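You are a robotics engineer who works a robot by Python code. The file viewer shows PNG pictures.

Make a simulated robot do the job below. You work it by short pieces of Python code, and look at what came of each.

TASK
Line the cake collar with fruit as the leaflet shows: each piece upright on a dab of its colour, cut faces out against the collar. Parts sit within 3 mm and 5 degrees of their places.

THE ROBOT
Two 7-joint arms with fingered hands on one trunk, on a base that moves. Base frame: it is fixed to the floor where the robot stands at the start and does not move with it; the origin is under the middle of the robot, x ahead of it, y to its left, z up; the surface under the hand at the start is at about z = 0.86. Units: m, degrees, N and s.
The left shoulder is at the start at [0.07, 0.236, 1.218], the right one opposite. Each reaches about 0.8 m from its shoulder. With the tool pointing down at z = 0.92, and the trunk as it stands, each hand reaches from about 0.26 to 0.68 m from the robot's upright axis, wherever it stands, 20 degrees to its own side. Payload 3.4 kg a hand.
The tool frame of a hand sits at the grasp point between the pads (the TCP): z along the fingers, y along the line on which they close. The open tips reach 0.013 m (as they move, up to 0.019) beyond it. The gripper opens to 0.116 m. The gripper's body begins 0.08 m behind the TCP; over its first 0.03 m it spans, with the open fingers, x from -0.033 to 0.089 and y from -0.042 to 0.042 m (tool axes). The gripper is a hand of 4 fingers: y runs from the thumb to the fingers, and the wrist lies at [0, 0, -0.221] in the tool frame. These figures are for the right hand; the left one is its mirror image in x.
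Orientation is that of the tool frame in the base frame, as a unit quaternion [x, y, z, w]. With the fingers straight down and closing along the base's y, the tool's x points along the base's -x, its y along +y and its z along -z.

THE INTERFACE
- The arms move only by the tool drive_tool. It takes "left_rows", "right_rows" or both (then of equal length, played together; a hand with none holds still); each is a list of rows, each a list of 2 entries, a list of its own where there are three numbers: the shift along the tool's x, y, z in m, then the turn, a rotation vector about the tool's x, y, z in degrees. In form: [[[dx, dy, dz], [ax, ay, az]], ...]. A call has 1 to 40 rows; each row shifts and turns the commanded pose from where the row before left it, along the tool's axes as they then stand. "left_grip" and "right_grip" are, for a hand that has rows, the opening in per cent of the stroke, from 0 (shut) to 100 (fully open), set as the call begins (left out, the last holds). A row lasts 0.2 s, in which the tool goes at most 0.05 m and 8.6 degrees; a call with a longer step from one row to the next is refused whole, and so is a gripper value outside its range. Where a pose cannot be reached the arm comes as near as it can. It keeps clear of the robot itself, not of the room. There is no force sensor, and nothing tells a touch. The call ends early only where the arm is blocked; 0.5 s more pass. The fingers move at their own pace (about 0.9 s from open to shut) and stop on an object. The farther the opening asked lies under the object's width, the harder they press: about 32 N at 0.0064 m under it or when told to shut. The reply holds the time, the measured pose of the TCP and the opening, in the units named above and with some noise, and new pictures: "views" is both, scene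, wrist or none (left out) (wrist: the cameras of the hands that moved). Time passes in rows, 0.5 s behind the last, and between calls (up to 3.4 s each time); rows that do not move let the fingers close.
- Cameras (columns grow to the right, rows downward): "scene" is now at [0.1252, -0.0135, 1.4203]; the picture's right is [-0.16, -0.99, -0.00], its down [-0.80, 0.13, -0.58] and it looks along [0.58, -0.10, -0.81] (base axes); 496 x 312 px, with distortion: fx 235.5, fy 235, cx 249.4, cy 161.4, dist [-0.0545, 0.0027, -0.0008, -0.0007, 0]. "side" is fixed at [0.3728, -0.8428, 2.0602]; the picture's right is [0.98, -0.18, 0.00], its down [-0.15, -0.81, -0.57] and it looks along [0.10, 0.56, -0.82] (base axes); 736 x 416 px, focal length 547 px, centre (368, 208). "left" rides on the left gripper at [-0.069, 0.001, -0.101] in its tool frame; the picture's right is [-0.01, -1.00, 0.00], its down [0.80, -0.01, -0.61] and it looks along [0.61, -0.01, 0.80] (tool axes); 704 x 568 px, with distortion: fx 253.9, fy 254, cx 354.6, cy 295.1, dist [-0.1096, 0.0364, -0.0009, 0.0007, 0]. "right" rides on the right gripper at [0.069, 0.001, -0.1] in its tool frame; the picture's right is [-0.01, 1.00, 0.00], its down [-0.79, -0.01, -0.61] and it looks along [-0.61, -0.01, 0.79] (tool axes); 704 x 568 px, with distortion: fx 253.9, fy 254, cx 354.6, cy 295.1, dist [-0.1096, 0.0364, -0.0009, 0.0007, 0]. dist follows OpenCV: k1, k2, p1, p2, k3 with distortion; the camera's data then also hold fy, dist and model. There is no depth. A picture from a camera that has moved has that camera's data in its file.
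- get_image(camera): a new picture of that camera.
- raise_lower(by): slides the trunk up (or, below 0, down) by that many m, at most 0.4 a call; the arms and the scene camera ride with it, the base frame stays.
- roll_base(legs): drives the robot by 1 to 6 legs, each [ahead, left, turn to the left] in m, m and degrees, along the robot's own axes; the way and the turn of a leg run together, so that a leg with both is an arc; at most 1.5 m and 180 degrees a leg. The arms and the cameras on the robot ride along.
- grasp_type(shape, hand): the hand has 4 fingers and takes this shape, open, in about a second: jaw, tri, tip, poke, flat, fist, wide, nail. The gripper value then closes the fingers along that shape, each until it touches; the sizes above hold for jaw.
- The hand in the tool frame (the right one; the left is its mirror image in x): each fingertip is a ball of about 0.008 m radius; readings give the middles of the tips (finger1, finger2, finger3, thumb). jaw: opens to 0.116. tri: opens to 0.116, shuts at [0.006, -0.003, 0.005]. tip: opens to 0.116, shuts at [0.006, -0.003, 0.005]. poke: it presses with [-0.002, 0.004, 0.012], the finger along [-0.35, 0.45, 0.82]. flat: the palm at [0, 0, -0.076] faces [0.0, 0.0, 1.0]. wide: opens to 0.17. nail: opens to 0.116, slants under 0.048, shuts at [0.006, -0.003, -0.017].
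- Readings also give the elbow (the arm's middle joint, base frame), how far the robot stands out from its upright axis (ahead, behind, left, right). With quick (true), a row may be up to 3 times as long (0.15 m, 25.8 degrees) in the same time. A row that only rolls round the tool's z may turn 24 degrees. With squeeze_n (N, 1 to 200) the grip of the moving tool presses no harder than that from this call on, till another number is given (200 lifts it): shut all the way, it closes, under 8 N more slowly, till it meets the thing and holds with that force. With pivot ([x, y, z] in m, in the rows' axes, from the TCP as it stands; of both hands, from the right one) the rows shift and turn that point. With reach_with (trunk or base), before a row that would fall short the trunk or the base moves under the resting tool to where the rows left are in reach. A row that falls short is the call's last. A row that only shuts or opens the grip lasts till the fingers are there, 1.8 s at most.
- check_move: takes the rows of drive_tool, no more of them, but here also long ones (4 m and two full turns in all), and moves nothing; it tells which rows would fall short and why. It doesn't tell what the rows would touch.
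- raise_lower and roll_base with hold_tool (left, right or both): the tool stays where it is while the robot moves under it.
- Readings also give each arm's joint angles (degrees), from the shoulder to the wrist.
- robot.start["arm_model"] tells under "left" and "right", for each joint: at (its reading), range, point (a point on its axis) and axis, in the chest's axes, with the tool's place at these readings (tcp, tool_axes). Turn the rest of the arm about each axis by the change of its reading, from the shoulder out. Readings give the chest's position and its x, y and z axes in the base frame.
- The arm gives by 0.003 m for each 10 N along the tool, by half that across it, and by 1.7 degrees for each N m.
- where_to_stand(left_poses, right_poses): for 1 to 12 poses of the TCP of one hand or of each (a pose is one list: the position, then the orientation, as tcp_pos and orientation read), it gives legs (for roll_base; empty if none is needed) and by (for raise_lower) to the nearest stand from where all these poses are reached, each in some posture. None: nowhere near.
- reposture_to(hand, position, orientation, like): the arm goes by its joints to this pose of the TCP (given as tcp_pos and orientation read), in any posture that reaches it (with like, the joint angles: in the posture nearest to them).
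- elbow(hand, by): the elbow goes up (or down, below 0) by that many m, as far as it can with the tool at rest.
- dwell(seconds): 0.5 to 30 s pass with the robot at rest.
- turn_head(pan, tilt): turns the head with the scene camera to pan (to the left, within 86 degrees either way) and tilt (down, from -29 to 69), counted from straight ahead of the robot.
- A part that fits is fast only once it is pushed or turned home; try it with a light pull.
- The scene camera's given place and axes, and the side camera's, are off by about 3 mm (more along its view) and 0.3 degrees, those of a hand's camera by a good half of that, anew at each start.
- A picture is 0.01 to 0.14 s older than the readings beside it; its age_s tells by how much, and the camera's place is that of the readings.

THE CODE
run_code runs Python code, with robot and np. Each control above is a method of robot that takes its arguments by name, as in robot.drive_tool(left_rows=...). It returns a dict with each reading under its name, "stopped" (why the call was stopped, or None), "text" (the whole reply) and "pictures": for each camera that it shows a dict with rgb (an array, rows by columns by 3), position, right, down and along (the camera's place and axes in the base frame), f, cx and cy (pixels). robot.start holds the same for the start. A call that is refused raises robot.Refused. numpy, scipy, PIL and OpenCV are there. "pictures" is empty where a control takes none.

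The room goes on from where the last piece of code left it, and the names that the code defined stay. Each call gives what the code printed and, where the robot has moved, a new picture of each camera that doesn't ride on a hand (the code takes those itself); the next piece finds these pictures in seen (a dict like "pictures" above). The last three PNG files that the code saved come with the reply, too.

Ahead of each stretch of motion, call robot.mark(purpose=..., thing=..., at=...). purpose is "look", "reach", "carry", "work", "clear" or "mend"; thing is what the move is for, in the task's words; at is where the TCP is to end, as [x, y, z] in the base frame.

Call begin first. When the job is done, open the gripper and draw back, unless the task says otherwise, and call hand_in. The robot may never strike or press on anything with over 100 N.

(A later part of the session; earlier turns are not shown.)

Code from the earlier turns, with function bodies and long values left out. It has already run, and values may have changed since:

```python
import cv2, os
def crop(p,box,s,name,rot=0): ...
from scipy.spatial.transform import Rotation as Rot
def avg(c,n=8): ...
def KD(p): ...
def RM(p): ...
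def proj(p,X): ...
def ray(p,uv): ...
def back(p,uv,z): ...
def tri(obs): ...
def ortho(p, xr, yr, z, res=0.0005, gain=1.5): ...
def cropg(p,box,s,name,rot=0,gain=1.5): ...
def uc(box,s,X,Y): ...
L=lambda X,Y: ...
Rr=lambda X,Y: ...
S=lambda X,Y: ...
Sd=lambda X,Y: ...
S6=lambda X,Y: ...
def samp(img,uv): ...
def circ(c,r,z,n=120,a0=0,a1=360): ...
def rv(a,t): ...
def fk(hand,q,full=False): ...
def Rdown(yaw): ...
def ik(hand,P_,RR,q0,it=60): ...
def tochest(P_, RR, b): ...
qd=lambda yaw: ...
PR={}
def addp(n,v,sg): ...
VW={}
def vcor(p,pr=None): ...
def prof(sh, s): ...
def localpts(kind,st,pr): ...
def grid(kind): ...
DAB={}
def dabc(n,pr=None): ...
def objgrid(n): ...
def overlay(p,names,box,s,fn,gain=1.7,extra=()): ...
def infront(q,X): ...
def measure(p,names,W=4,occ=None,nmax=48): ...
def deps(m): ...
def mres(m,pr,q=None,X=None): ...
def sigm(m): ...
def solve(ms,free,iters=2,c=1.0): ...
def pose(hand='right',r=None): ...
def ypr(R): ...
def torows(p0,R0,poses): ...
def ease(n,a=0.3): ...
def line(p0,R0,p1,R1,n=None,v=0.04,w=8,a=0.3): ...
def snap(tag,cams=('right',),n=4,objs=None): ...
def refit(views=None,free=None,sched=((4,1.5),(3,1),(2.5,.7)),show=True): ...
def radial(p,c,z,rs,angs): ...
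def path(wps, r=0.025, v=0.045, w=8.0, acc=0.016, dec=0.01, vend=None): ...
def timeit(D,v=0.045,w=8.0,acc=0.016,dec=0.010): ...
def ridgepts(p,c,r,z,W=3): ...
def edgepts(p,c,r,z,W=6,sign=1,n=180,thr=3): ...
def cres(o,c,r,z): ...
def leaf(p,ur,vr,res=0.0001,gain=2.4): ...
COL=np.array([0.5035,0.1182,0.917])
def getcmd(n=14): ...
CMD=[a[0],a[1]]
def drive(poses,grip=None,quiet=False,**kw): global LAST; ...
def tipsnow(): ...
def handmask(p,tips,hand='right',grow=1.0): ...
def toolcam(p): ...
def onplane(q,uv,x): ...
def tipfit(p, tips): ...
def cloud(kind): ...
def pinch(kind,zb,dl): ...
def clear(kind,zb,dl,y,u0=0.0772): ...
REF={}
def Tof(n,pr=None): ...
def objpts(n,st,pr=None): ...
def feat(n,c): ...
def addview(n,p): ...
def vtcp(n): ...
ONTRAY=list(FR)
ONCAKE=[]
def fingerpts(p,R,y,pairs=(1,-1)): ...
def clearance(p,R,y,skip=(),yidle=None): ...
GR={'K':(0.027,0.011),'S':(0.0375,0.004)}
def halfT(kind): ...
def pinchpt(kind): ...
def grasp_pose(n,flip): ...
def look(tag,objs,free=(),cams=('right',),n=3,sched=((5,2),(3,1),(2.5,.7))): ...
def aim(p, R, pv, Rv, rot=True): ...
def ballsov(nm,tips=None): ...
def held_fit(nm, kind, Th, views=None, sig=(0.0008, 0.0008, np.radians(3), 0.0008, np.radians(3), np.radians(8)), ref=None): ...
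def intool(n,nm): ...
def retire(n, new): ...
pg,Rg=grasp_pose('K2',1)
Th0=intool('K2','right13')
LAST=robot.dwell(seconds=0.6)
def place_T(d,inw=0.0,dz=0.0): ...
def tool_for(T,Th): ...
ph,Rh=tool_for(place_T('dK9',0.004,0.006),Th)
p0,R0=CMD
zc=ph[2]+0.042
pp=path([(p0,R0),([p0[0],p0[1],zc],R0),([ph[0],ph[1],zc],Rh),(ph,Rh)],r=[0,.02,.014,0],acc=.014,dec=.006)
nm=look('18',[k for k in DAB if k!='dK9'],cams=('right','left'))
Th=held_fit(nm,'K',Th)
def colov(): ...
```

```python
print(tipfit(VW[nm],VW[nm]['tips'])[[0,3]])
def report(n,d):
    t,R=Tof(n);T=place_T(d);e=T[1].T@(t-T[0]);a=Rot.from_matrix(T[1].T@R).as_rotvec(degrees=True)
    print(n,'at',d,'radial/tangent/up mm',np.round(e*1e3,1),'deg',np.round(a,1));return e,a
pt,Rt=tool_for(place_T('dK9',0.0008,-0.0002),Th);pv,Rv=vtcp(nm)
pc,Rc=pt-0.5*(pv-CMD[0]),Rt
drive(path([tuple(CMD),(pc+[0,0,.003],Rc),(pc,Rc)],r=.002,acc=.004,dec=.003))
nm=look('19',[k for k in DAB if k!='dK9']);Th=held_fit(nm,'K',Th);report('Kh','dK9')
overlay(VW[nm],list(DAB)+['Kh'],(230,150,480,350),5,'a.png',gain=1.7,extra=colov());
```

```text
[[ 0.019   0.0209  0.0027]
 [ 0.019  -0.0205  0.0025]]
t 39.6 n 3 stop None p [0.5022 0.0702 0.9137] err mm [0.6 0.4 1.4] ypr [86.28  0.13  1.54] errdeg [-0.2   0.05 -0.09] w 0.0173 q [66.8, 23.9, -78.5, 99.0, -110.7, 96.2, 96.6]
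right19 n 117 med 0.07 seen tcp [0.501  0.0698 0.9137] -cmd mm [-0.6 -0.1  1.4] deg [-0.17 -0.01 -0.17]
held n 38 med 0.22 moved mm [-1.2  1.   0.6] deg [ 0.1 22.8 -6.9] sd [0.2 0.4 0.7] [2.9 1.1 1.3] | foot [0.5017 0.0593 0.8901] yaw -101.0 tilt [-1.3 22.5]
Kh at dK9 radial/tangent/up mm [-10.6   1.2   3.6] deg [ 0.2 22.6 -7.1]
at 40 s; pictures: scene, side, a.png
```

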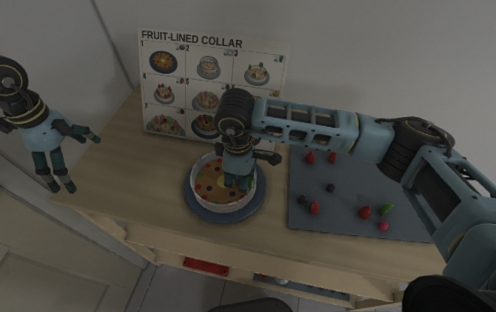

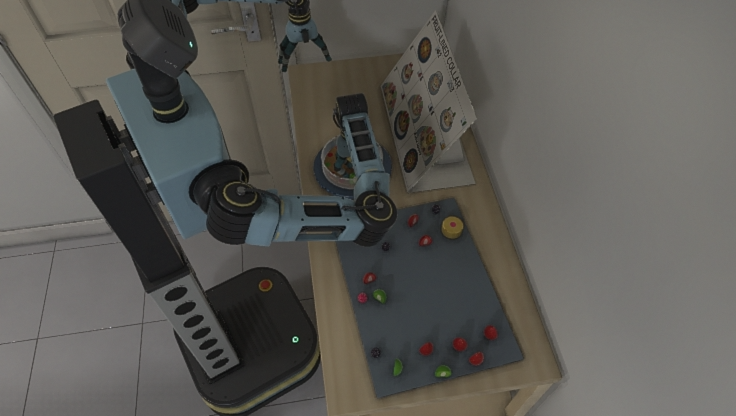

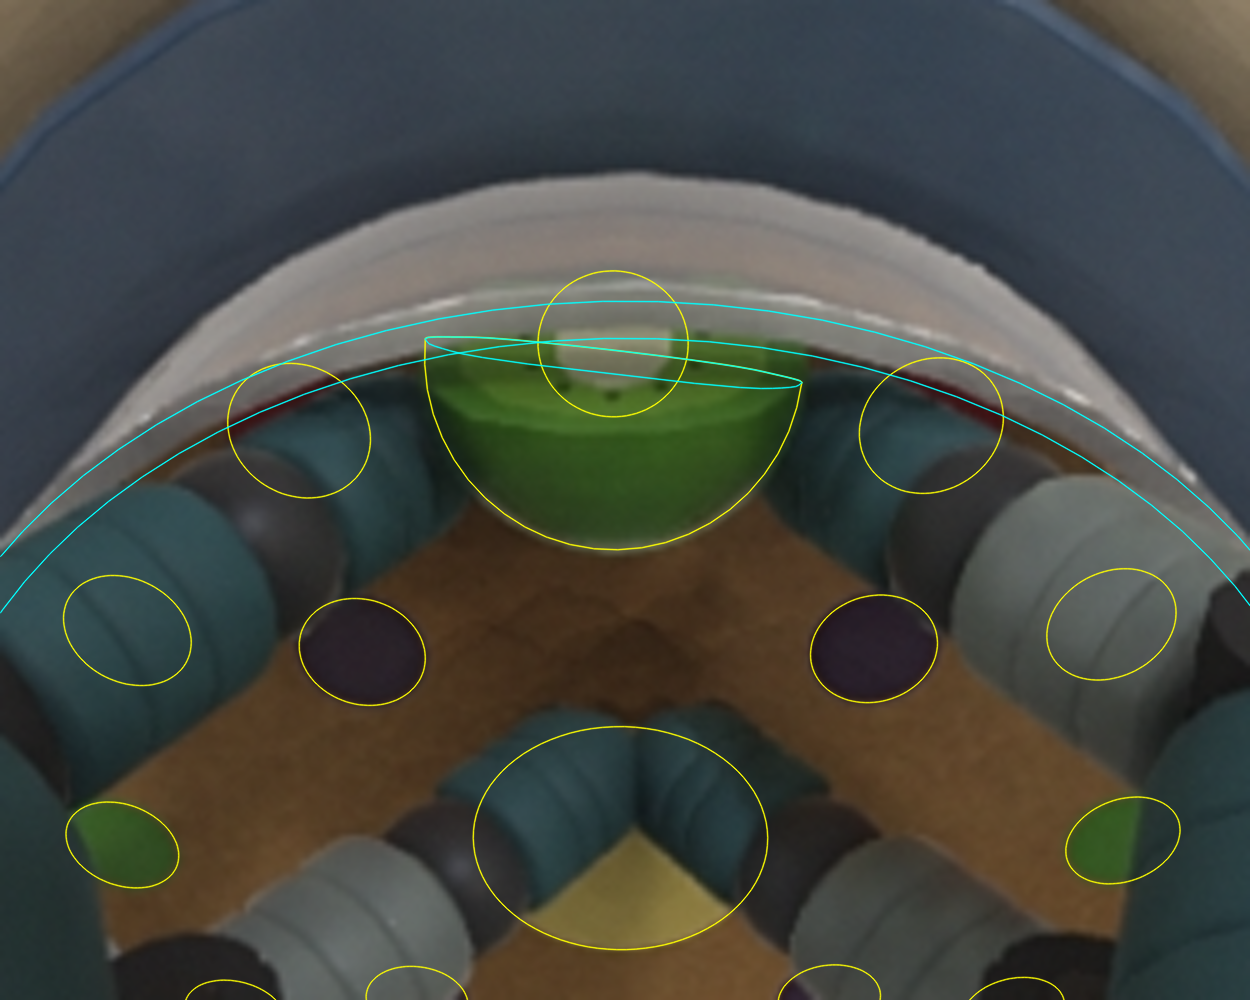

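```python
def collarmask(p):
    q=vcor(p);m=np.zeros(p['rgb'].shape[:2],np.uint8);c=q['position']
    for a in np.radians(np.arange(0,360,4)):
        def pt(a,r,z): return [COL[0]+r*np.cos(a),COL[1]+r*np.sin(a),z]
        b=a+np.radians(4.2);near=(c[:2]-COL[:2])@[np.cos(a),np.sin(a)]>0.079
        X=np.array([pt(t,r,z) for t in (a,b) for r in (.0798,.084) for z in ((COL[2]-.042) if near else COL[2]-.003,COL[2]+.0005)])
        if not infront(q,X): continue
        uv=proj(q,X)
        if near: cv2.fillConvexPoly(m,cv2.convexHull(np.round(uv).astype(np.int32)),1)
    return m
def handmask(p,tips,hand='right',grow=1.0):
    m=np.zeros(p['rgb'].shape[:2],np.uint8);q=toolcam(p) if hand=='right' else None
    if q is None:
        q=dict(p);q['position']=np.array([-.069,.001,-.1005]);q['right']=np.array([-.008,-1,0]);q['down']=np.array([.795,-.007,-.606]);q['along']=np.array([.606,-.005,.795])
    m[418:]=1
    for t in tips:
        t=np.array(t);sg=np.sign(t[1]);t[0]=np.sign(t[0])*.019-.0008;y=abs(t[1])
        kn=np.array([t[0],sg*(0.0535+(y-0.032)*0.33),-0.038-(y-0.032)*0.1]);b=np.array([t[0],0.028*sg,-0.075])
        for X,r in [(t+(kn-t)*u,0.0088+0.006*u) for u in np.linspace(0,1,16)]+[(kn+(b-kn)*u,0.0155) for u in np.linspace(0,1,10)]:
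            r*=grow;d=X-q['position'];D=np.linalg.norm(d);d/=D;e1=np.cross(d,[0,1,0.1]);e1/=np.linalg.norm(e1);e2=np.cross(d,e1)
            a=np.linspace(0,2*np.pi,16)[:,None]
            cv2.fillConvexPoly(m,np.round(proj(q,X+r*(np.cos(a)*e1+np.sin(a)*e2))).astype(np.int32),1)
    return m
def look(tag,objs,free=(),cams=('right',),n=3,sched=((5,2),(3,1),(2.5,.7))):
    snap(tag,cams,n,objs);nm=cams[0]+tag
    VW[nm]['mask']|=collarmask(VW[nm])
    ms,s_=refit([nm],['v_'+nm]+list(free),sched,show=False)
    r=np.concatenate([m['r'] for m in ms]);pv,Rv=vtcp(nm)
    print(nm,'n',len(r),'med',round(float(np.median(np.abs(r))),2),'seen tcp',pv,'-cmd mm',np.round((pv-CMD[0])*1e3,1),'deg',np.round(Rot.from_matrix(Rv@CMD[1].T).as_rotvec(degrees=True),2))
    return nm
VW['left18']['objs']=[]
for n in ['right17','right18','right19']: VW[n]['mask']=handmask(VW[n],VW[n]['tips'])|collarmask(VW[n])
refit(['right18','right19'],['v_right18','v_right19'])
Th=held_fit('right17','K',Th0)
Th=held_fit('right18','K',Th,sig=(.0005,.0005,np.radians(1),.0004,np.radians(1),np.radians(2)))
Th19=held_fit('right19','K',Th,sig=(.0005,.0005,np.radians(1),.0004,np.radians(1),np.radians(2)));report('Kh','dK9')
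p=dict(VW[nm]);p['f32']=p['f32']*(1+0.3*p['mask'][...,None])
overlay(p,list(DAB)+['Kh'],(230,150,480,350),5,'a.png',gain=1.7,extra=colov());
```

```text
right18 94 0.1 | right19 121 0.06 | 
held n 62 med 0.17 moved mm [ 0.7 -0.6  0. ] deg [-0.2  1.  -0.2] sd [0.1 0.2 0.4] [1.1 0.3 0.4] | foot [ 0.5079 -0.3751  0.884 ] yaw -112.8 tilt [-0.3  0.9]
held n 25 med 0.2 moved mm [ 0.2  0.1 -0.2] deg [ 0.1  1.  -0.1] sd [0.1 0.2 0.3] [1.  1.7 0.9] | foot [0.4996 0.0536 0.8923] yaw -94.1 tilt [-0.2  0.9]
held n 21 med 0.18 moved mm [-0.2  0.   0. ] deg [-0.   0.3 -0.1] sd [0.2 0.2 0.4] [1.  1.9 1. ] | foot [0.4995 0.0501 0.8875] yaw -94.3 tilt [-0.   0.7]
Kh at dK9 radial/tangent/up mm [-1.2 -0.4  1. ] deg [-0.   0.7 -0.4]
at 40 s; pictures: a.png
```

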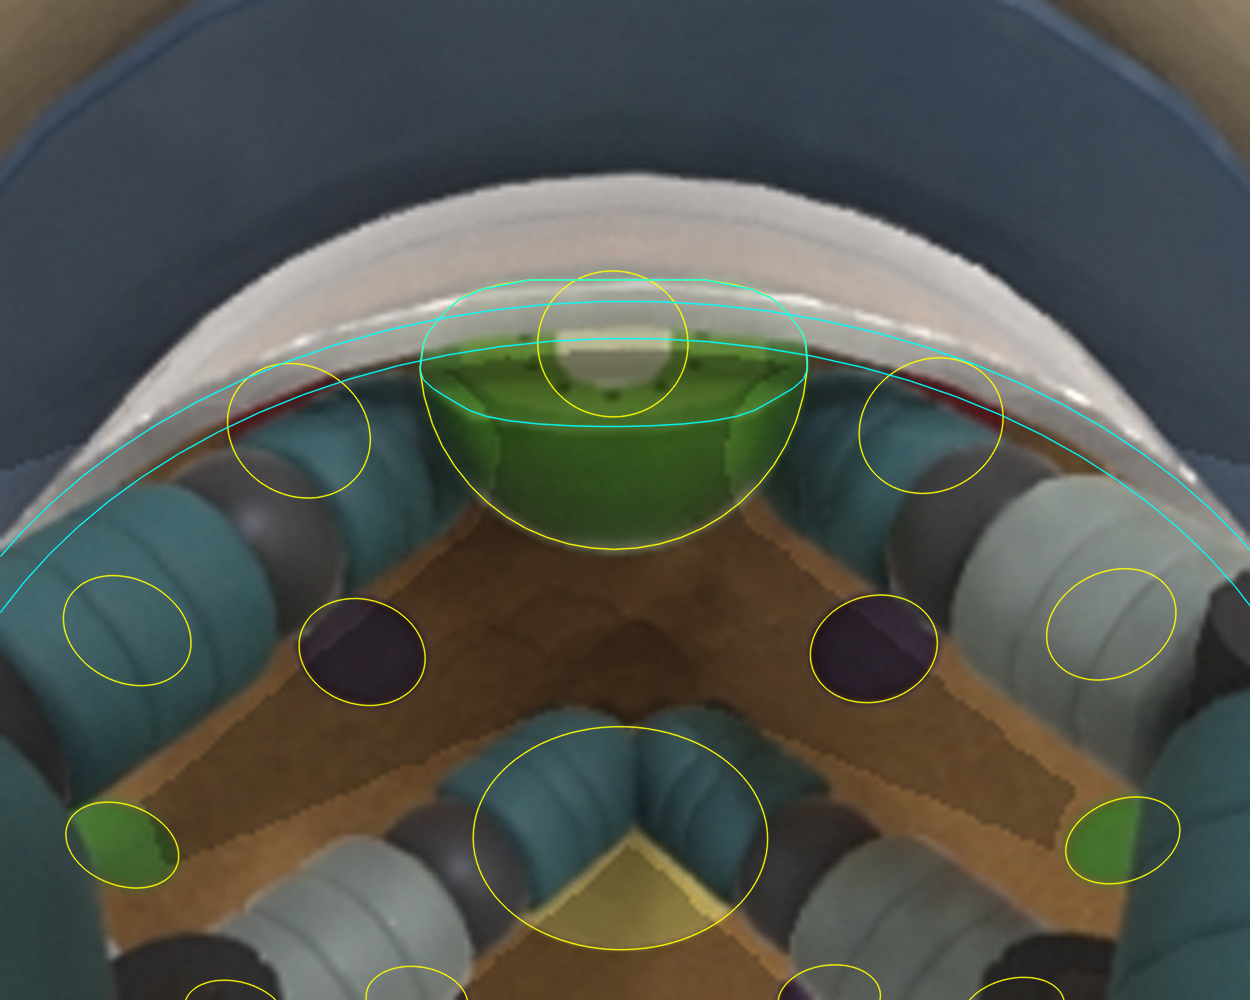

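```python
p0,R0=CMD;p1=p0+[0,-0.0002,-0.0012]
drive([(p1,R0)])
robot.mark(purpose='clear',thing='kiwi half',at=list(p1+[0,0.01,0.05]))
drive([(p1,R0)],grip=29);print(LAST['right_fingertips'])
nm=look('20',[k for k in DAB if k!='dK9']);Th20=held_fit(nm,'K',Th19,sig=(.001,.001,np.radians(2),.0005,np.radians(1),np.radians(1)));report('Kh','dK9')
overlay(VW[nm],list(DAB)+['Kh'],(230,150,480,350),5,'a.png',gain=1.7,extra=colov());
```

```text
t 40.3 n 1 stop None p [0.5024 0.0699 0.9132] err mm [0.8 0.3 2.1] ypr [86.19  0.05  1.62] errdeg [-0.28  0.13 -0.17] w 0.0173 q [66.8, 23.8, -78.5, 98.9, -110.7, 96.2, 96.5]
t 41.8 n 1 stop None p [0.5    0.0694 0.9112] err mm [-1.6 -0.2  0.1] ypr [86.19  0.13  1.54] errdeg [-0.2   0.05 -0.17] w 0.0334 q [66.6, 23.9, -78.6, 99.0, -110.9, 96.0, 96.5]
[[0.0184, 0.0223, 0.0031], [-0.0191, 0.0219, 0.0045], [-0.0193, -0.0224, 0.0037], [0.0184, -0.0247, 0.0041]]
right20 n 188 med 0.06 seen tcp [0.5012 0.0694 0.9112] -cmd mm [-0.4 -0.3  0.1] deg [-0.25  0.08 -0.14]
held n 28 med 0.07 moved mm [-0.7  0.8  0.1] deg [-0.  -0.1  0.4] sd [0.3 0.3 0.5] [1.  1.  1.8] | foot [0.5006 0.0502 0.8852] yaw -93.8 tilt [-0.1  0.5]
Kh at dK9 radial/tangent/up mm [-1.5  0.7 -1.3] deg [-0.1  0.5 -0. ]
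at 42 s; pictures: scene, side, a.png
```

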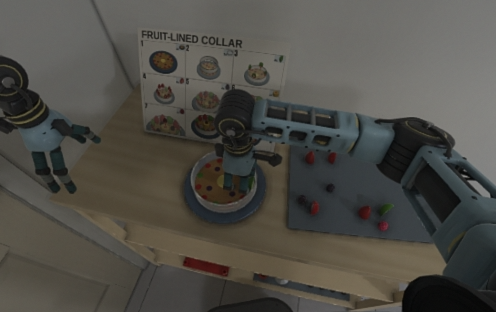

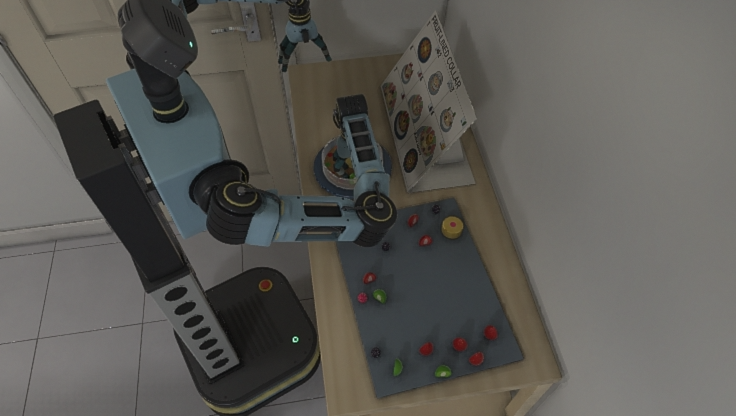

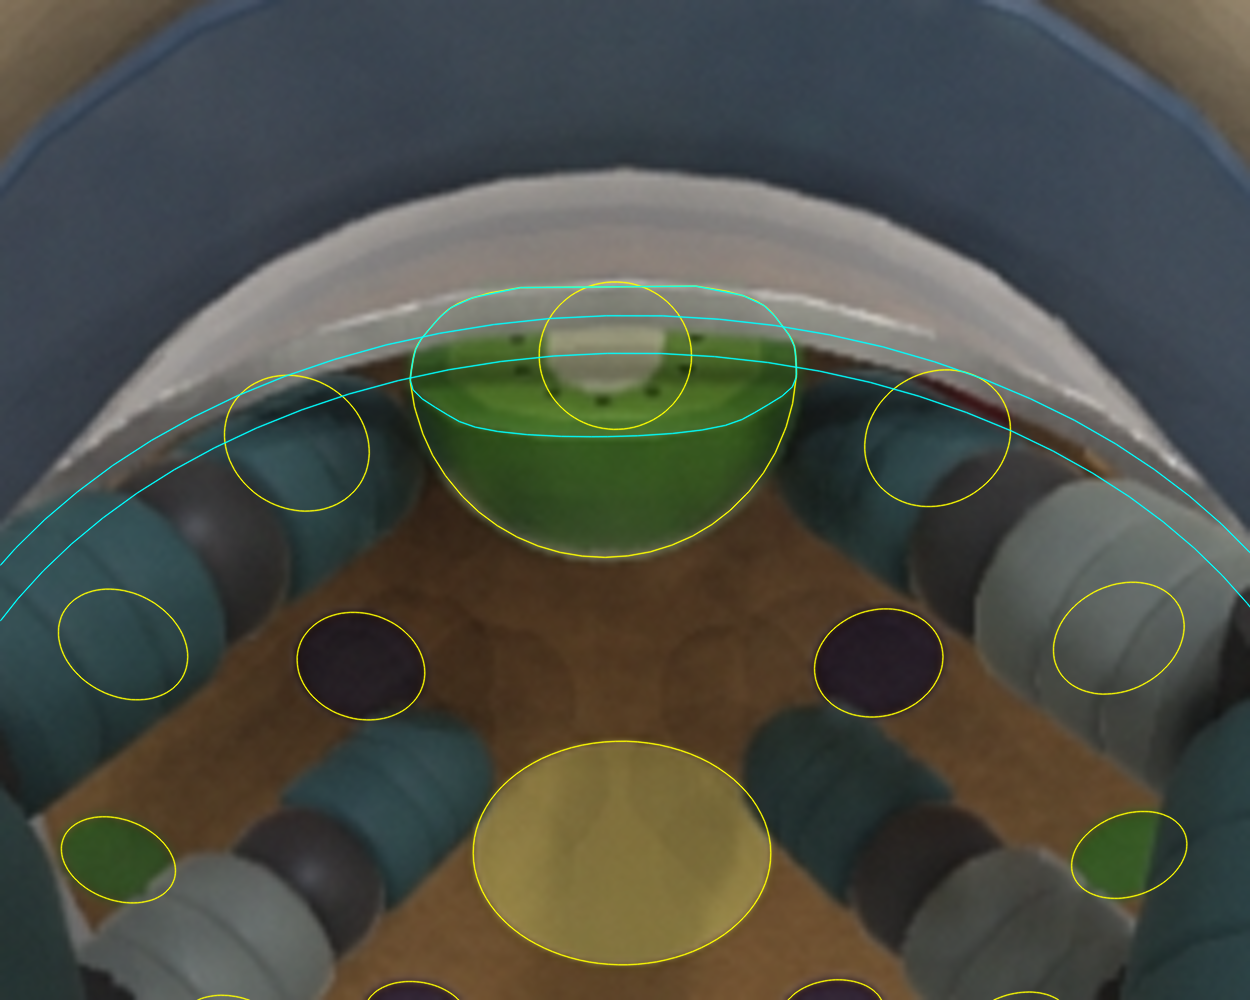

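```python
def settle(n,d,src='Kh'):
    t,R=Tof(src);nn=n[0]+'p'+d[2:];REF[nn]=np.zeros(3)
    addp(nn,[t[0],t[1],np.arctan2(R[1,0],R[0,0]),PR['cake'][2]-.0002,0,0],[.003,.003,.1,.0002,.002,.002]);ONCAKE.append(nn);USED.append(d);return nn
USED=[]
settle('K2','dK9');COL[1]-=0.0012
def cakeobjs(d=None): return [k for k in DAB if k not in USED and k!=d]+ONCAKE
def yawof(R): return np.degrees(np.arctan2(-R[0,1],R[1,1]))
def unwrapyaw(y): return (y-0)%360 if (y%360)<320 else y%360-360
def transit(p0,R0,p1,R1,zc,up=None,dn=None,r0=.015,r1=.015,**kw):
    # rise, travel (turning on the way), sink
    y0,y1=unwrapyaw(yawof(R0)),unwrapyaw(yawof(R1));a=np.array(p0+(0 if up is None else up));b=np.array(p1+(0 if dn is None else dn));a[2]=max(zc,p0[2]+.002);b[2]=max(zc,p1[2]+.002)
    w=[(p0,R0),(a,R0)];rr=[0,r0]
    if abs(y1-y0)>150:
        w.append(((a+b)/2,Rdown((y0+y1)/2)));rr.append(.01)
    return path(w+[(b,R1),(p1,R1)],r=rr+[r1,0],**kw)
def go(pp,**kw):
    c=robot.check_move(right_rows=torows(*CMD,pp[:40]))
    assert 'every row is in reach' in c['text'],c['text']
    assert len(pp)<=40,len(pp)
    return drive(pp,**kw)
def approach(n,flip,grip,thing,up=None,zc=0.955):
    global pg,Rg,nm
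    pg,Rg=grasp_pose(n,flip);print(n,pg,ypr(Rg),clearance(pg,Rg,0.008+0.058*grip/100))
    pp=transit(*CMD,pg,Rg,zc,up=up,acc=.014,dec=.007)
    k=next(i for i,(p,R) in enumerate(pp) if p[2]>CMD[0][2]+0.026 or p[2]>zc-.006)
    return pp,k
def atpiece(n,flip,tag):
    global pg,Rg,nm,Th0
    nm=look(tag,ONTRAY,[n]);pg,Rg=grasp_pose(n,flip);pv,Rv=vtcp(nm)
    print('off (tool) mm',np.round(Rg.T@(pv-pg)*1e3,1),np.round(Rot.from_matrix(Rg.T@Rv).as_rotvec(degrees=True),1),LAST['right_fingertips'])
    overlay(VW[nm],ONTRAY,(230,140,480,340),4,'a.png',gain=1.7,extra=ballsov(nm))
GR['K']=(0.024,0.0095)
p0,R0=CMD
drive(path([(p0,R0),(p0+[0,0.002,0.008],R0),(p0+[0,0.003,0.034],R0)],r=.004,acc=.008,dec=.03))
nm=look('21',cakeobjs(),ONCAKE);report('Kp9','dK9')
overlay(VW[nm],cakeobjs(),(200,100,510,380),4,'b.png',gain=1.7,extra=colov());
```

```text
t 43.2 n 4 stop None p [0.5026 0.0721 0.9436] err mm [ 1.  -0.5 -1.5] ypr [86.11  0.13  1.54] errdeg [-0.2   0.05 -0.25] w 0.035 q [69.5, 23.4, -76.2, 99.9, -107.8, 99.6, 97.4]
right21 n 194 med 0.06 seen tcp [0.5019 0.0722 0.9447] -cmd mm [ 0.3 -0.5 -0.4] deg [-0.17  0.06 -0.16]
Kp9 at dK9 radial/tangent/up mm [-0.6  0.7 -0. ] deg [-0.   0.  -0.2]
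at 43 s; pictures: scene, side, b.png
```

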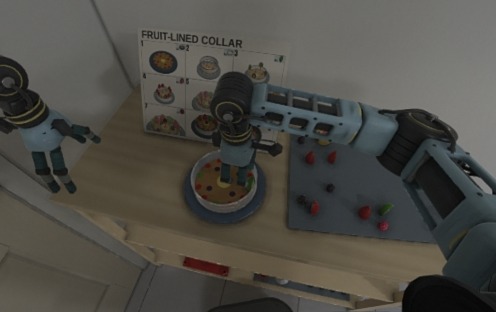

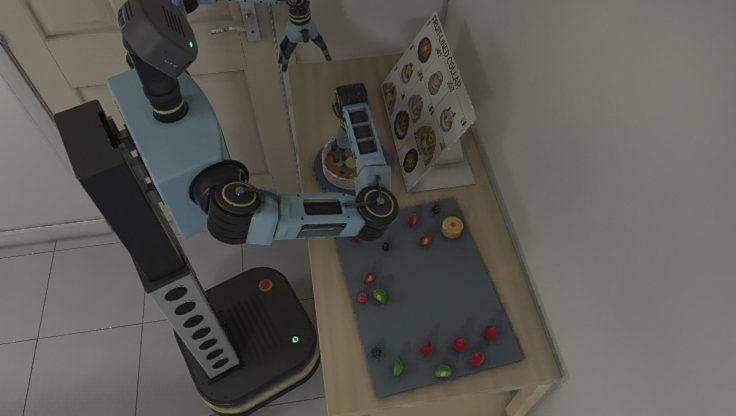

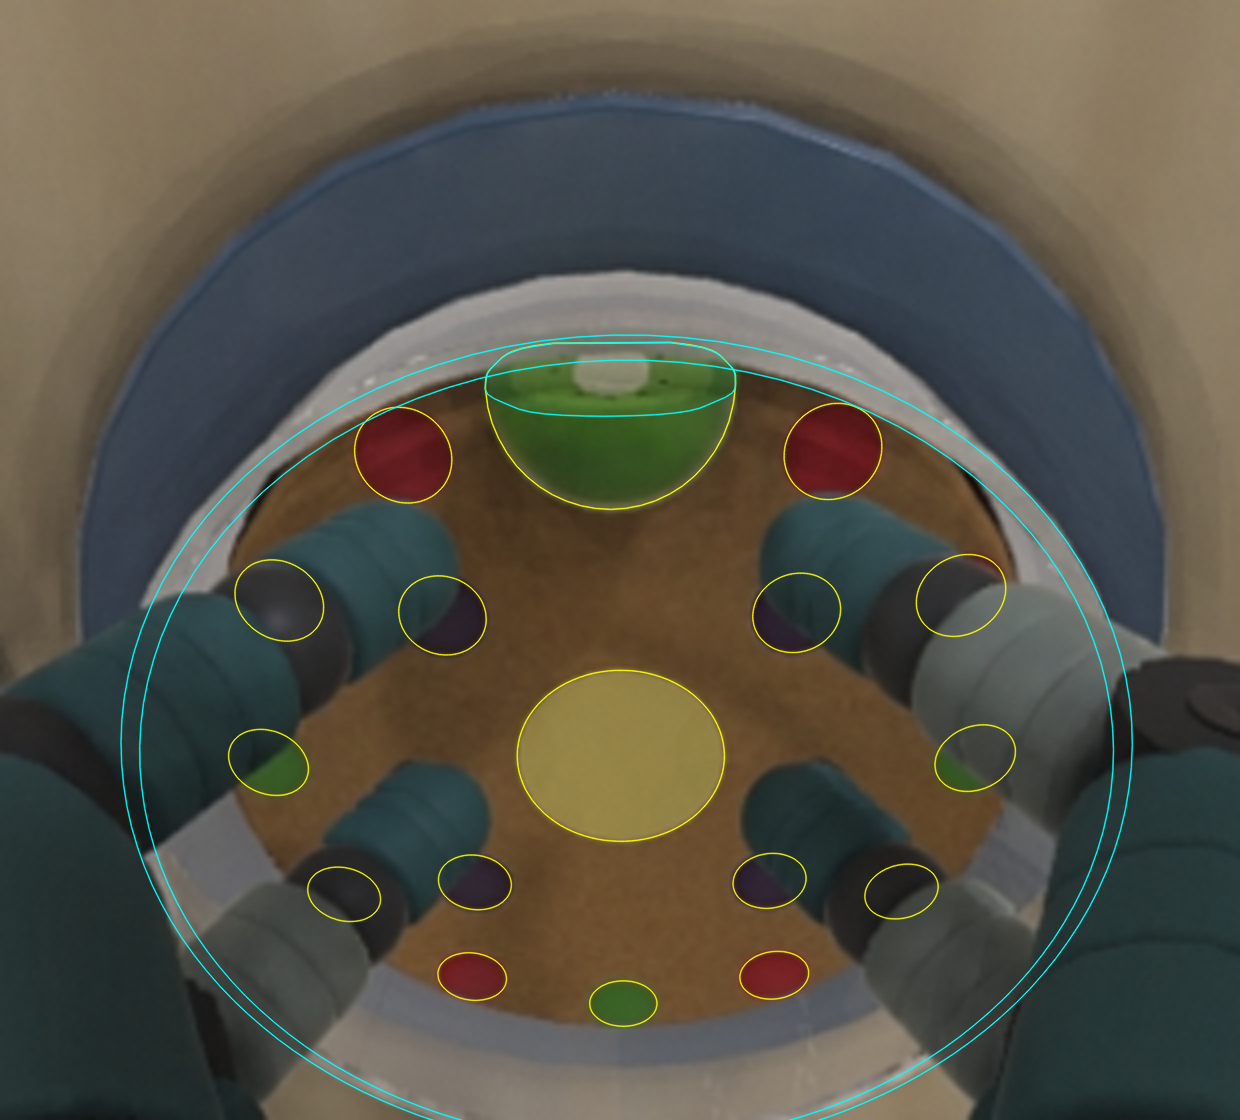

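```python
def reach(n,flip,grip,thing,tag,zc=0.955):
    global pg,Rg
    pg,Rg=grasp_pose(n,flip);print(n,pg,ypr(Rg),clearance(pg,Rg,0.008+0.058*grip/100))
    robot.mark(purpose='reach',thing=thing,at=[float(x) for x in pg])
    go(transit(*CMD,pg-[0,0,.0004],Rg,zc,r0=.01,r1=.022,acc=.016,dec=.007),grip=grip)
    atpiece(n,flip,tag)
reach('K4',1,36,'kiwi half','22')
```

```text
K4 [ 0.6047 -0.4724  0.8969] [79.24  0.    0.  ] {'S5': -7.1, 'K4': 6.0, 'S6': 6.8}
t 48.2 n 19 stop None p [ 0.6057 -0.4715  0.8967] err mm [1.  0.9 0.2] ypr [79.54  0.07 -0.09] errdeg [ 0.07 -0.09  0.3 ] w 0.0428 q [55.2, 98.4, -77.9, 89.0, -84.5, 67.6, 21.2]
right22 n 119 med 0.38 seen tcp [ 0.6048 -0.4719  0.8958] -cmd mm [ 0.   0.5 -0.7] deg [-0.09 -0.15  0.2 ]
off (tool) mm [-0.7  0.2  1.1] [ 0.2  0.1 -0.1] [[0.0186, 0.0289, 0.0059], [-0.0189, 0.0281, 0.0036], [-0.0191, -0.0285, 0.005], [0.0187, -0.029, 0.0037]]
at 48 s; pictures: scene, side, a.png
```

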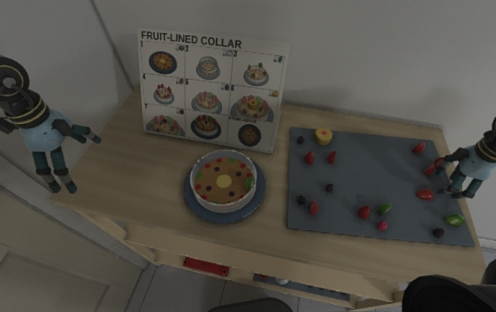

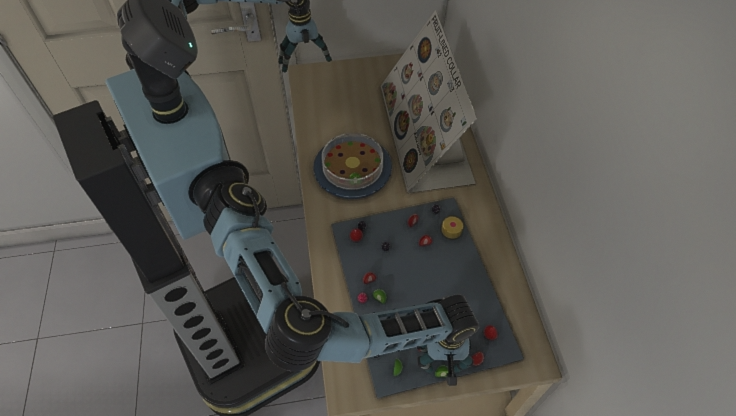

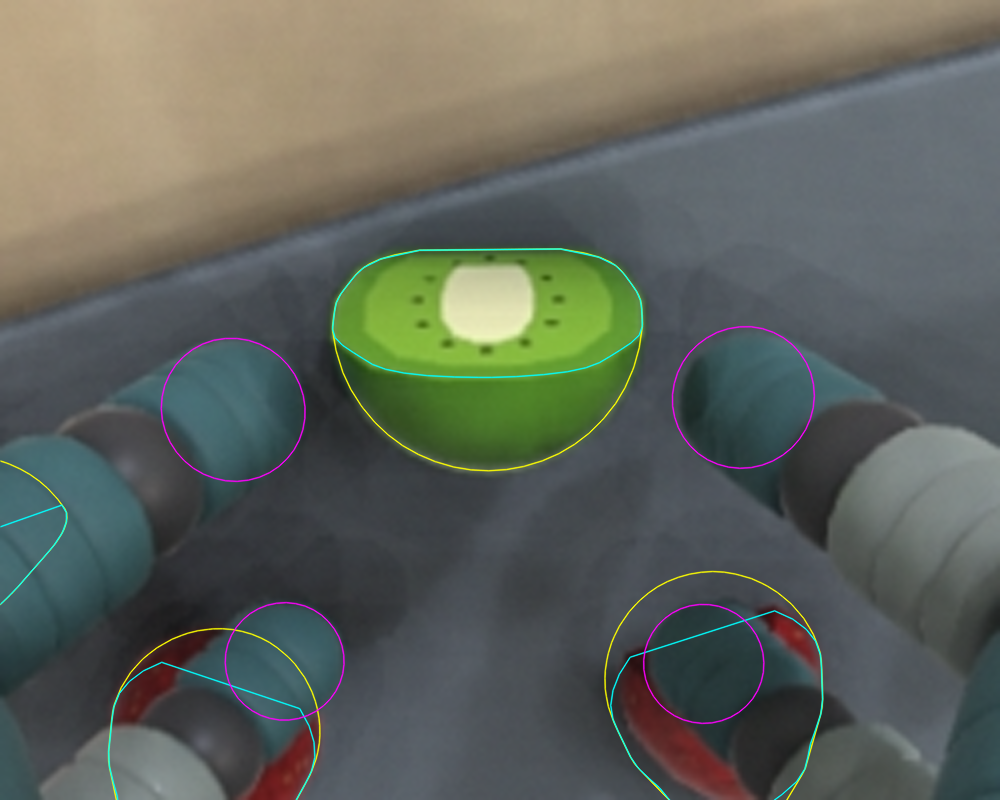

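```python
overlay(VW['right22'],ONTRAY,(150,140,600,430),3.2,'a.png',gain=2.0)
snap('22',('scene','side'),8,[])
overlay(VW['scene22'],ONTRAY,(380,130,496,250),9,'b.png',gain=1.8)
overlay(VW['side22'],ONTRAY,(380,300,520,400),8,'c.png',gain=1.8);
```

```text
at 48 s; pictures: a.png, b.png, c.png
```

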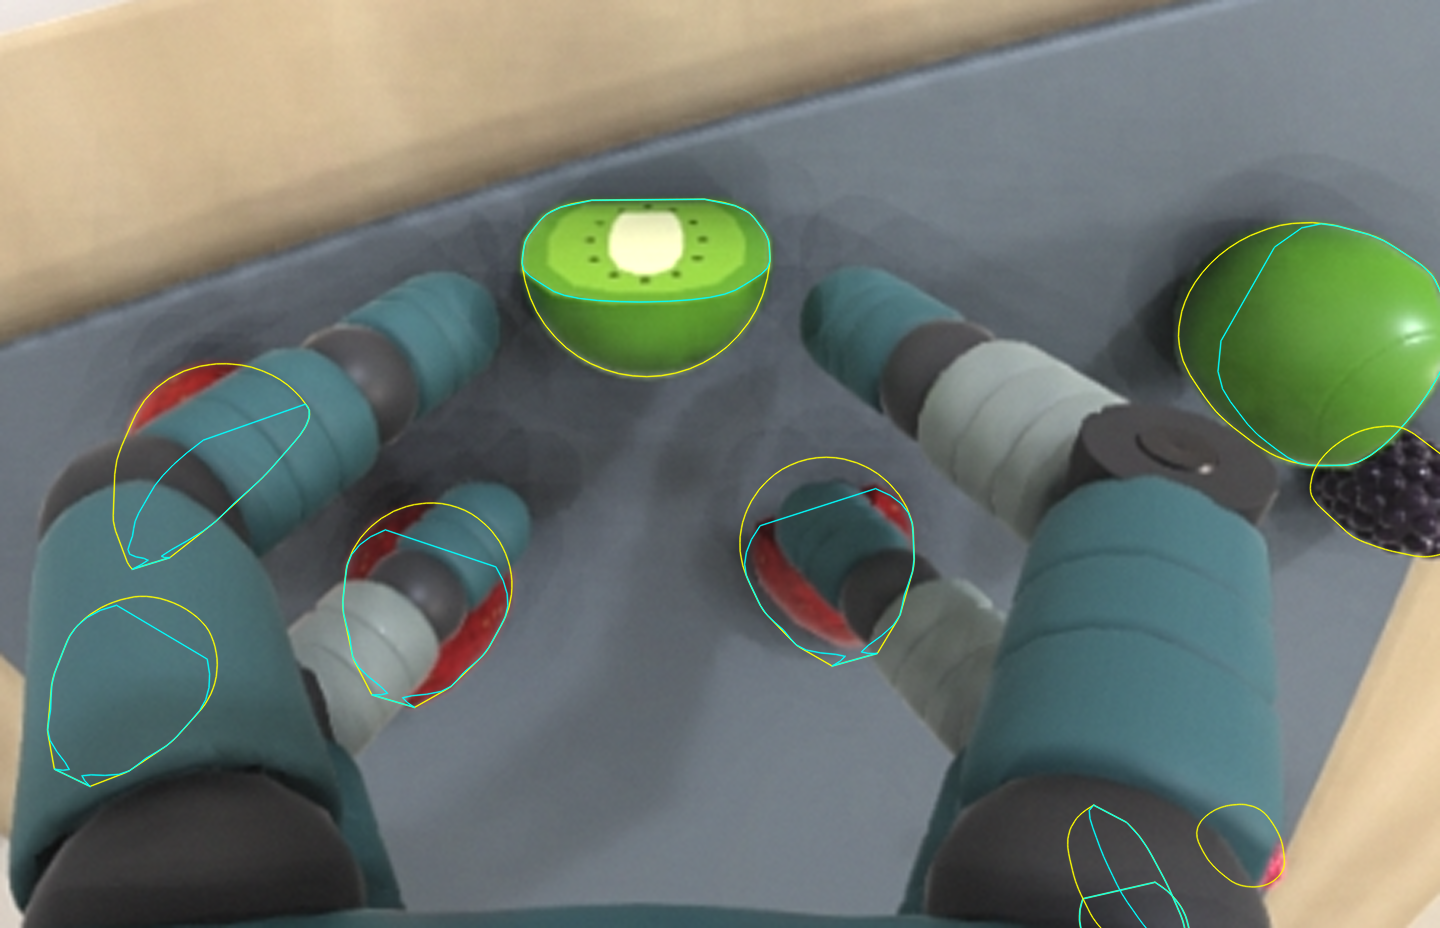

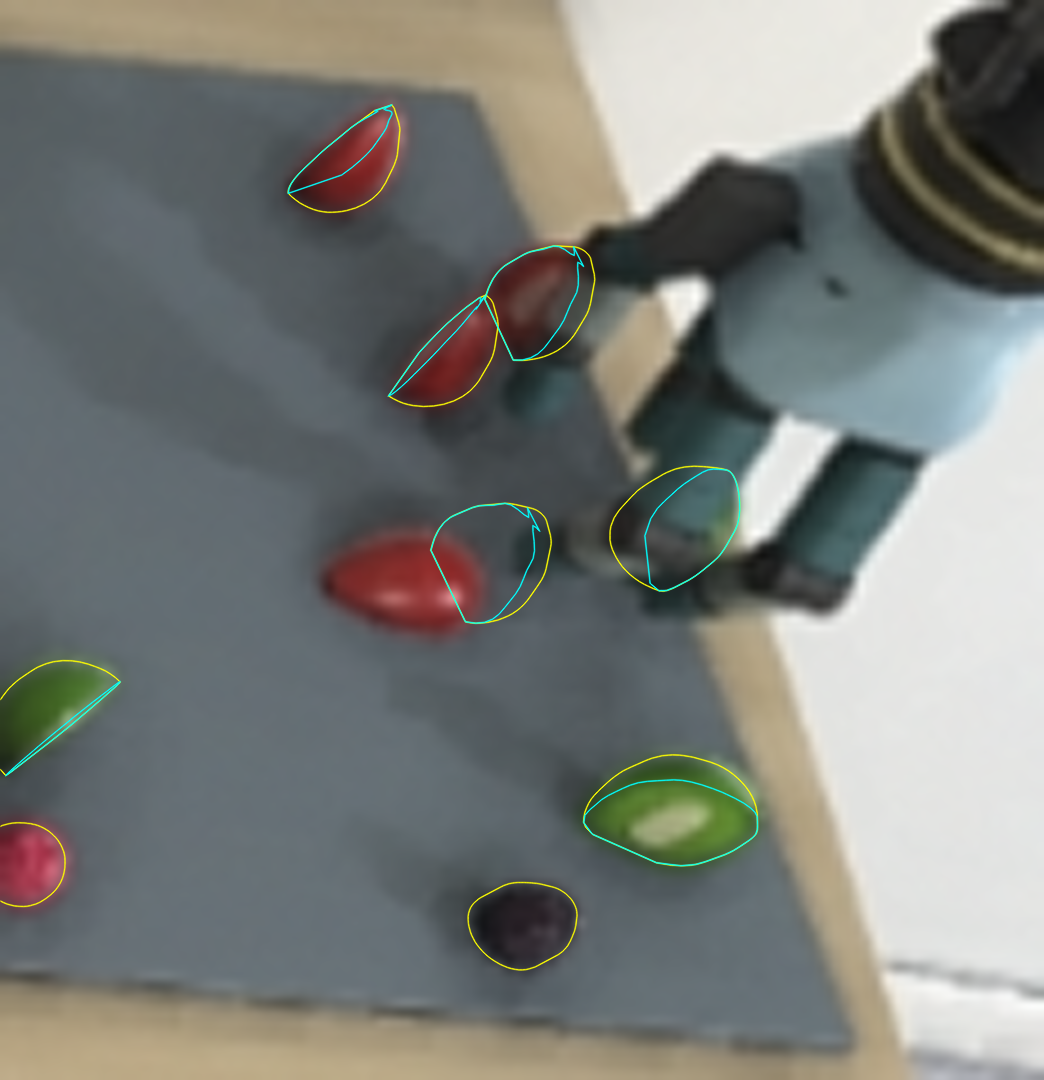

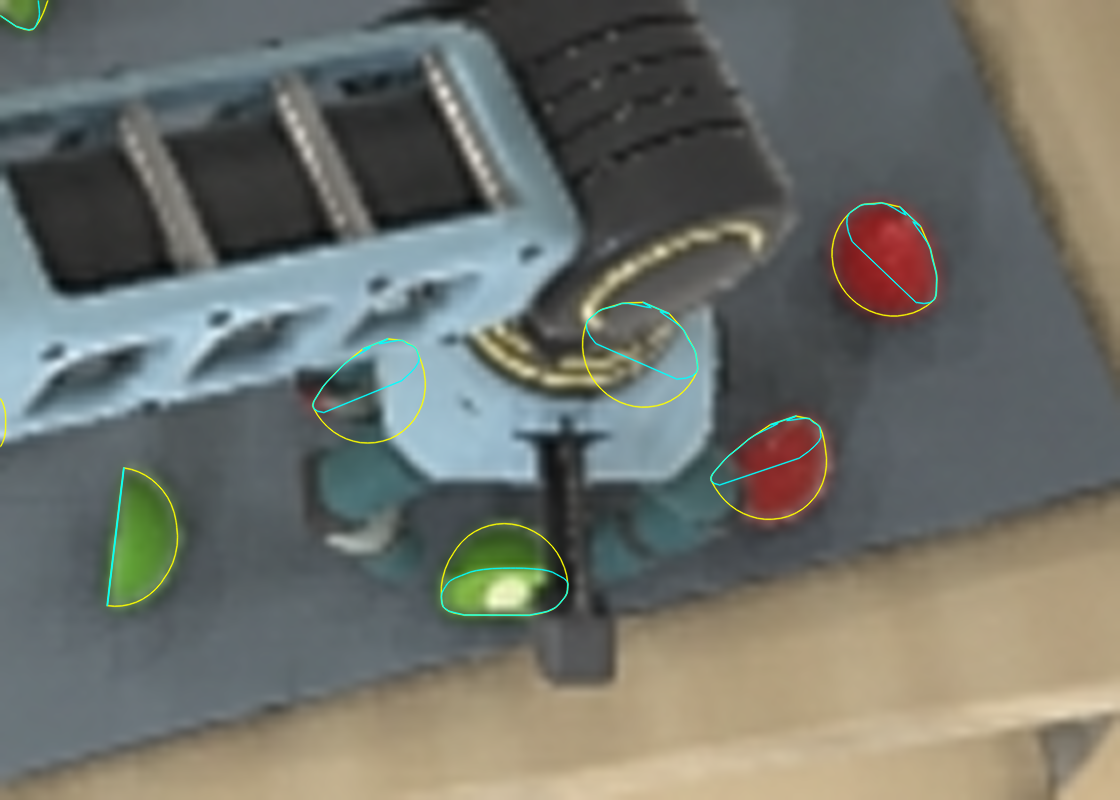

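```python
ONTRAY.remove('S5');VW['right22']['objs']=list(ONTRAY)
refit(['right22'],['v_right22','K4'])
pg,Rg=grasp_pose('K4',1);pv,Rv=vtcp('right22');print(np.round(Rg.T@(pv-pg)*1e3,1))
def reach(n,flip,grip,thing,tag,zc=0.955,minc=0.0035):
    global pg,Rg
    pg,Rg=grasp_pose(n,flip);y=0.008+0.058*grip/100
    cl=[clearance(pg+[0,0,h],Rg,y) for h in (0,.005,.01,.015,.02)];print(n,pg,ypr(Rg),cl[0])
    for c in cl: assert all(v>minc*1e3 for v in c.values()),cl
    robot.mark(purpose='reach',thing=thing,at=[float(x) for x in pg])
    go(transit(*CMD,pg,Rg,zc,r0=.01,r1=.02,acc=.016,dec=.007),grip=grip)
    atpiece(n,flip,tag)
def close(n,tag,sq=5,wait=3,thr=0.0006):
    global Th,Th0,nm
    pv,Rv=vtcp(nm);e=pg-pv;Tw=Tof(n)
    if np.abs(e).max()>thr:
        p1=CMD[0]+e;drive([(p1,CMD[1])]+[(p1,CMD[1])]*(wait+1),grip=0,squeeze_n=sq)
    else: drive([tuple(CMD)]*(wait+1),grip=0,squeeze_n=sq)
    print(LAST['right_fingertips']);ONTRAY.remove(n)
    nm=look(tag,ONTRAY);pv,Rv=vtcp(nm);Th0=(Rv.T@(Tw[0]-pv),Rv.T@Tw[1])
    Th=held_fit(nm,n[0],Th0);print('pinch point in tool',np.round((Th[0]+Th[1]@pinchpt(n[0]))*1e3,1),'tips',np.round(tipfit(VW[nm],VW[nm]['tips'])[[0,3],1:]*1e3,1).tolist())
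    overlay(VW[nm],ONTRAY+[n[0]+'h'],(230,140,480,340),4,'a.png',gain=1.7,extra=ballsov(nm))
nm='right22'
close('K4','23')
```

```text
right22 108 0.28 | 
[-0.8  0.1  1.4]
t 49.8 n 5 stop None p [ 0.6054 -0.4728  0.8997] err mm [0.7 0.4 1.8] ypr [79.45  0.07 -0.09] errdeg [ 0.07 -0.09  0.21] w 0.0204 q [55.3, 98.5, -77.6, 88.9, -84.5, 67.9, 21.1]
[[0.0188, 0.0212, 0.0049], [-0.0184, 0.0119, 0.0035], [-0.0187, -0.0079, 0.0056], [0.0183, -0.0216, 0.0046]]
right23 n 73 med 0.54 seen tcp [ 0.6047 -0.4725  0.8977] -cmd mm [-0.   0.7 -0.2] deg [-0.18 -0.15  0.1 ]
held n 66 med 0.15 moved mm [0.5 0.7 0.3] deg [-0.2  0.7 -0. ] sd [0.1 0.2 0.4] [1.  0.3 0.4] | foot [ 0.6014 -0.4927  0.8687] yaw -100.6 tilt [-0.2  0.7]
pinch point in tool [19.6 -0.5  5. ] tips [[21.1, 3.5], [-20.7, 3.9]]
at 50 s; pictures: scene, side, a.png
```

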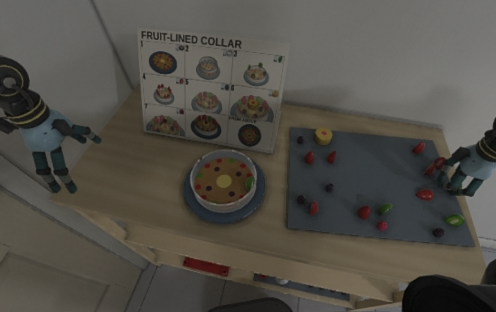

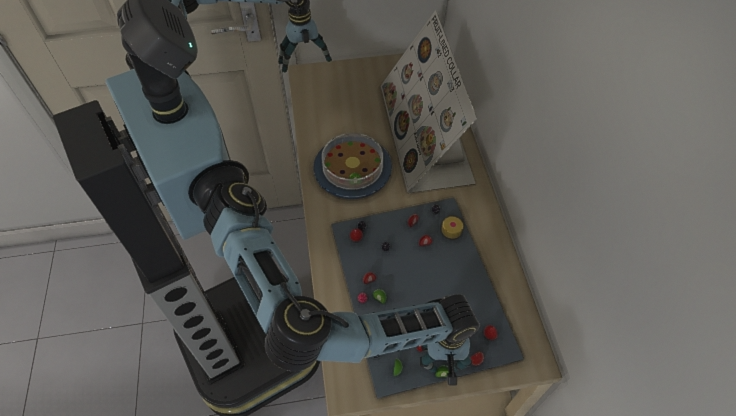

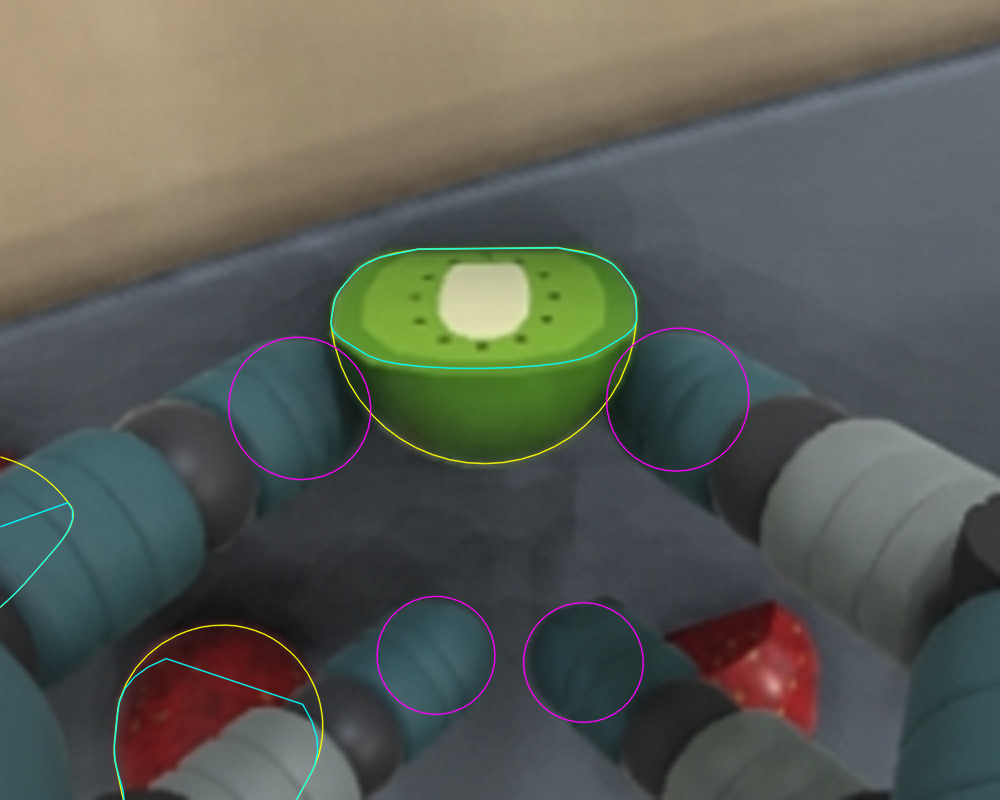

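```python
def lift(kind,d,thing,tag,wait=0,h=0.016):
    global Th,nm
    robot.mark(purpose='carry',thing=thing,at=[float(x) for x in dabc(d)+[0,0,0.028]])
    drive([tuple(CMD)]*wait+path([tuple(CMD),(CMD[0]+[0,0,h],CMD[1])],acc=.006,dec=.012))
    nm=look(tag,ONTRAY);Th=held_fit(nm,kind,Th);print('pinch point in tool',np.round((Th[0]+Th[1]@pinchpt(kind))*1e3,1),'tips',np.round(tipfit(VW[nm],VW[nm]['tips'])[[0,3],1:]*1e3,1).tolist())
    overlay(VW[nm],ONTRAY+[kind+'h'],(230,140,480,340),4,'a.png',gain=1.7)
lift('K','dK0','kiwi half','24',wait=4)
```

```text
t 51.9 n 7 stop None p [ 0.6068 -0.4722  0.9139] err mm [ 2.1  1.  -0. ] ypr [79.54  0.07 -0.09] errdeg [ 0.07 -0.09  0.3 ] w 0.0164 q [56.0, 99.6, -76.0, 89.8, -84.3, 70.2, 21.0]
right24 n 77 med 0.31 seen tcp [ 0.605  -0.4732  0.9125] -cmd mm [ 0.2 -0.  -1.4] deg [-0.05 -0.2   0.08]
held n 63 med 0.12 moved mm [0.3 0.4 0.2] deg [ 0.1 -0.1 -0.1] sd [0.1 0.2 0.4] [1.  0.3 0.4] | foot [ 0.602  -0.4937  0.8837] yaw -100.8 tilt [-0.   0.7]
pinch point in tool [19.9 -0.9  4.8] tips [[19.1, 4.7], [-21.0, 4.0]]
at 52 s; pictures: scene, side, a.png
```

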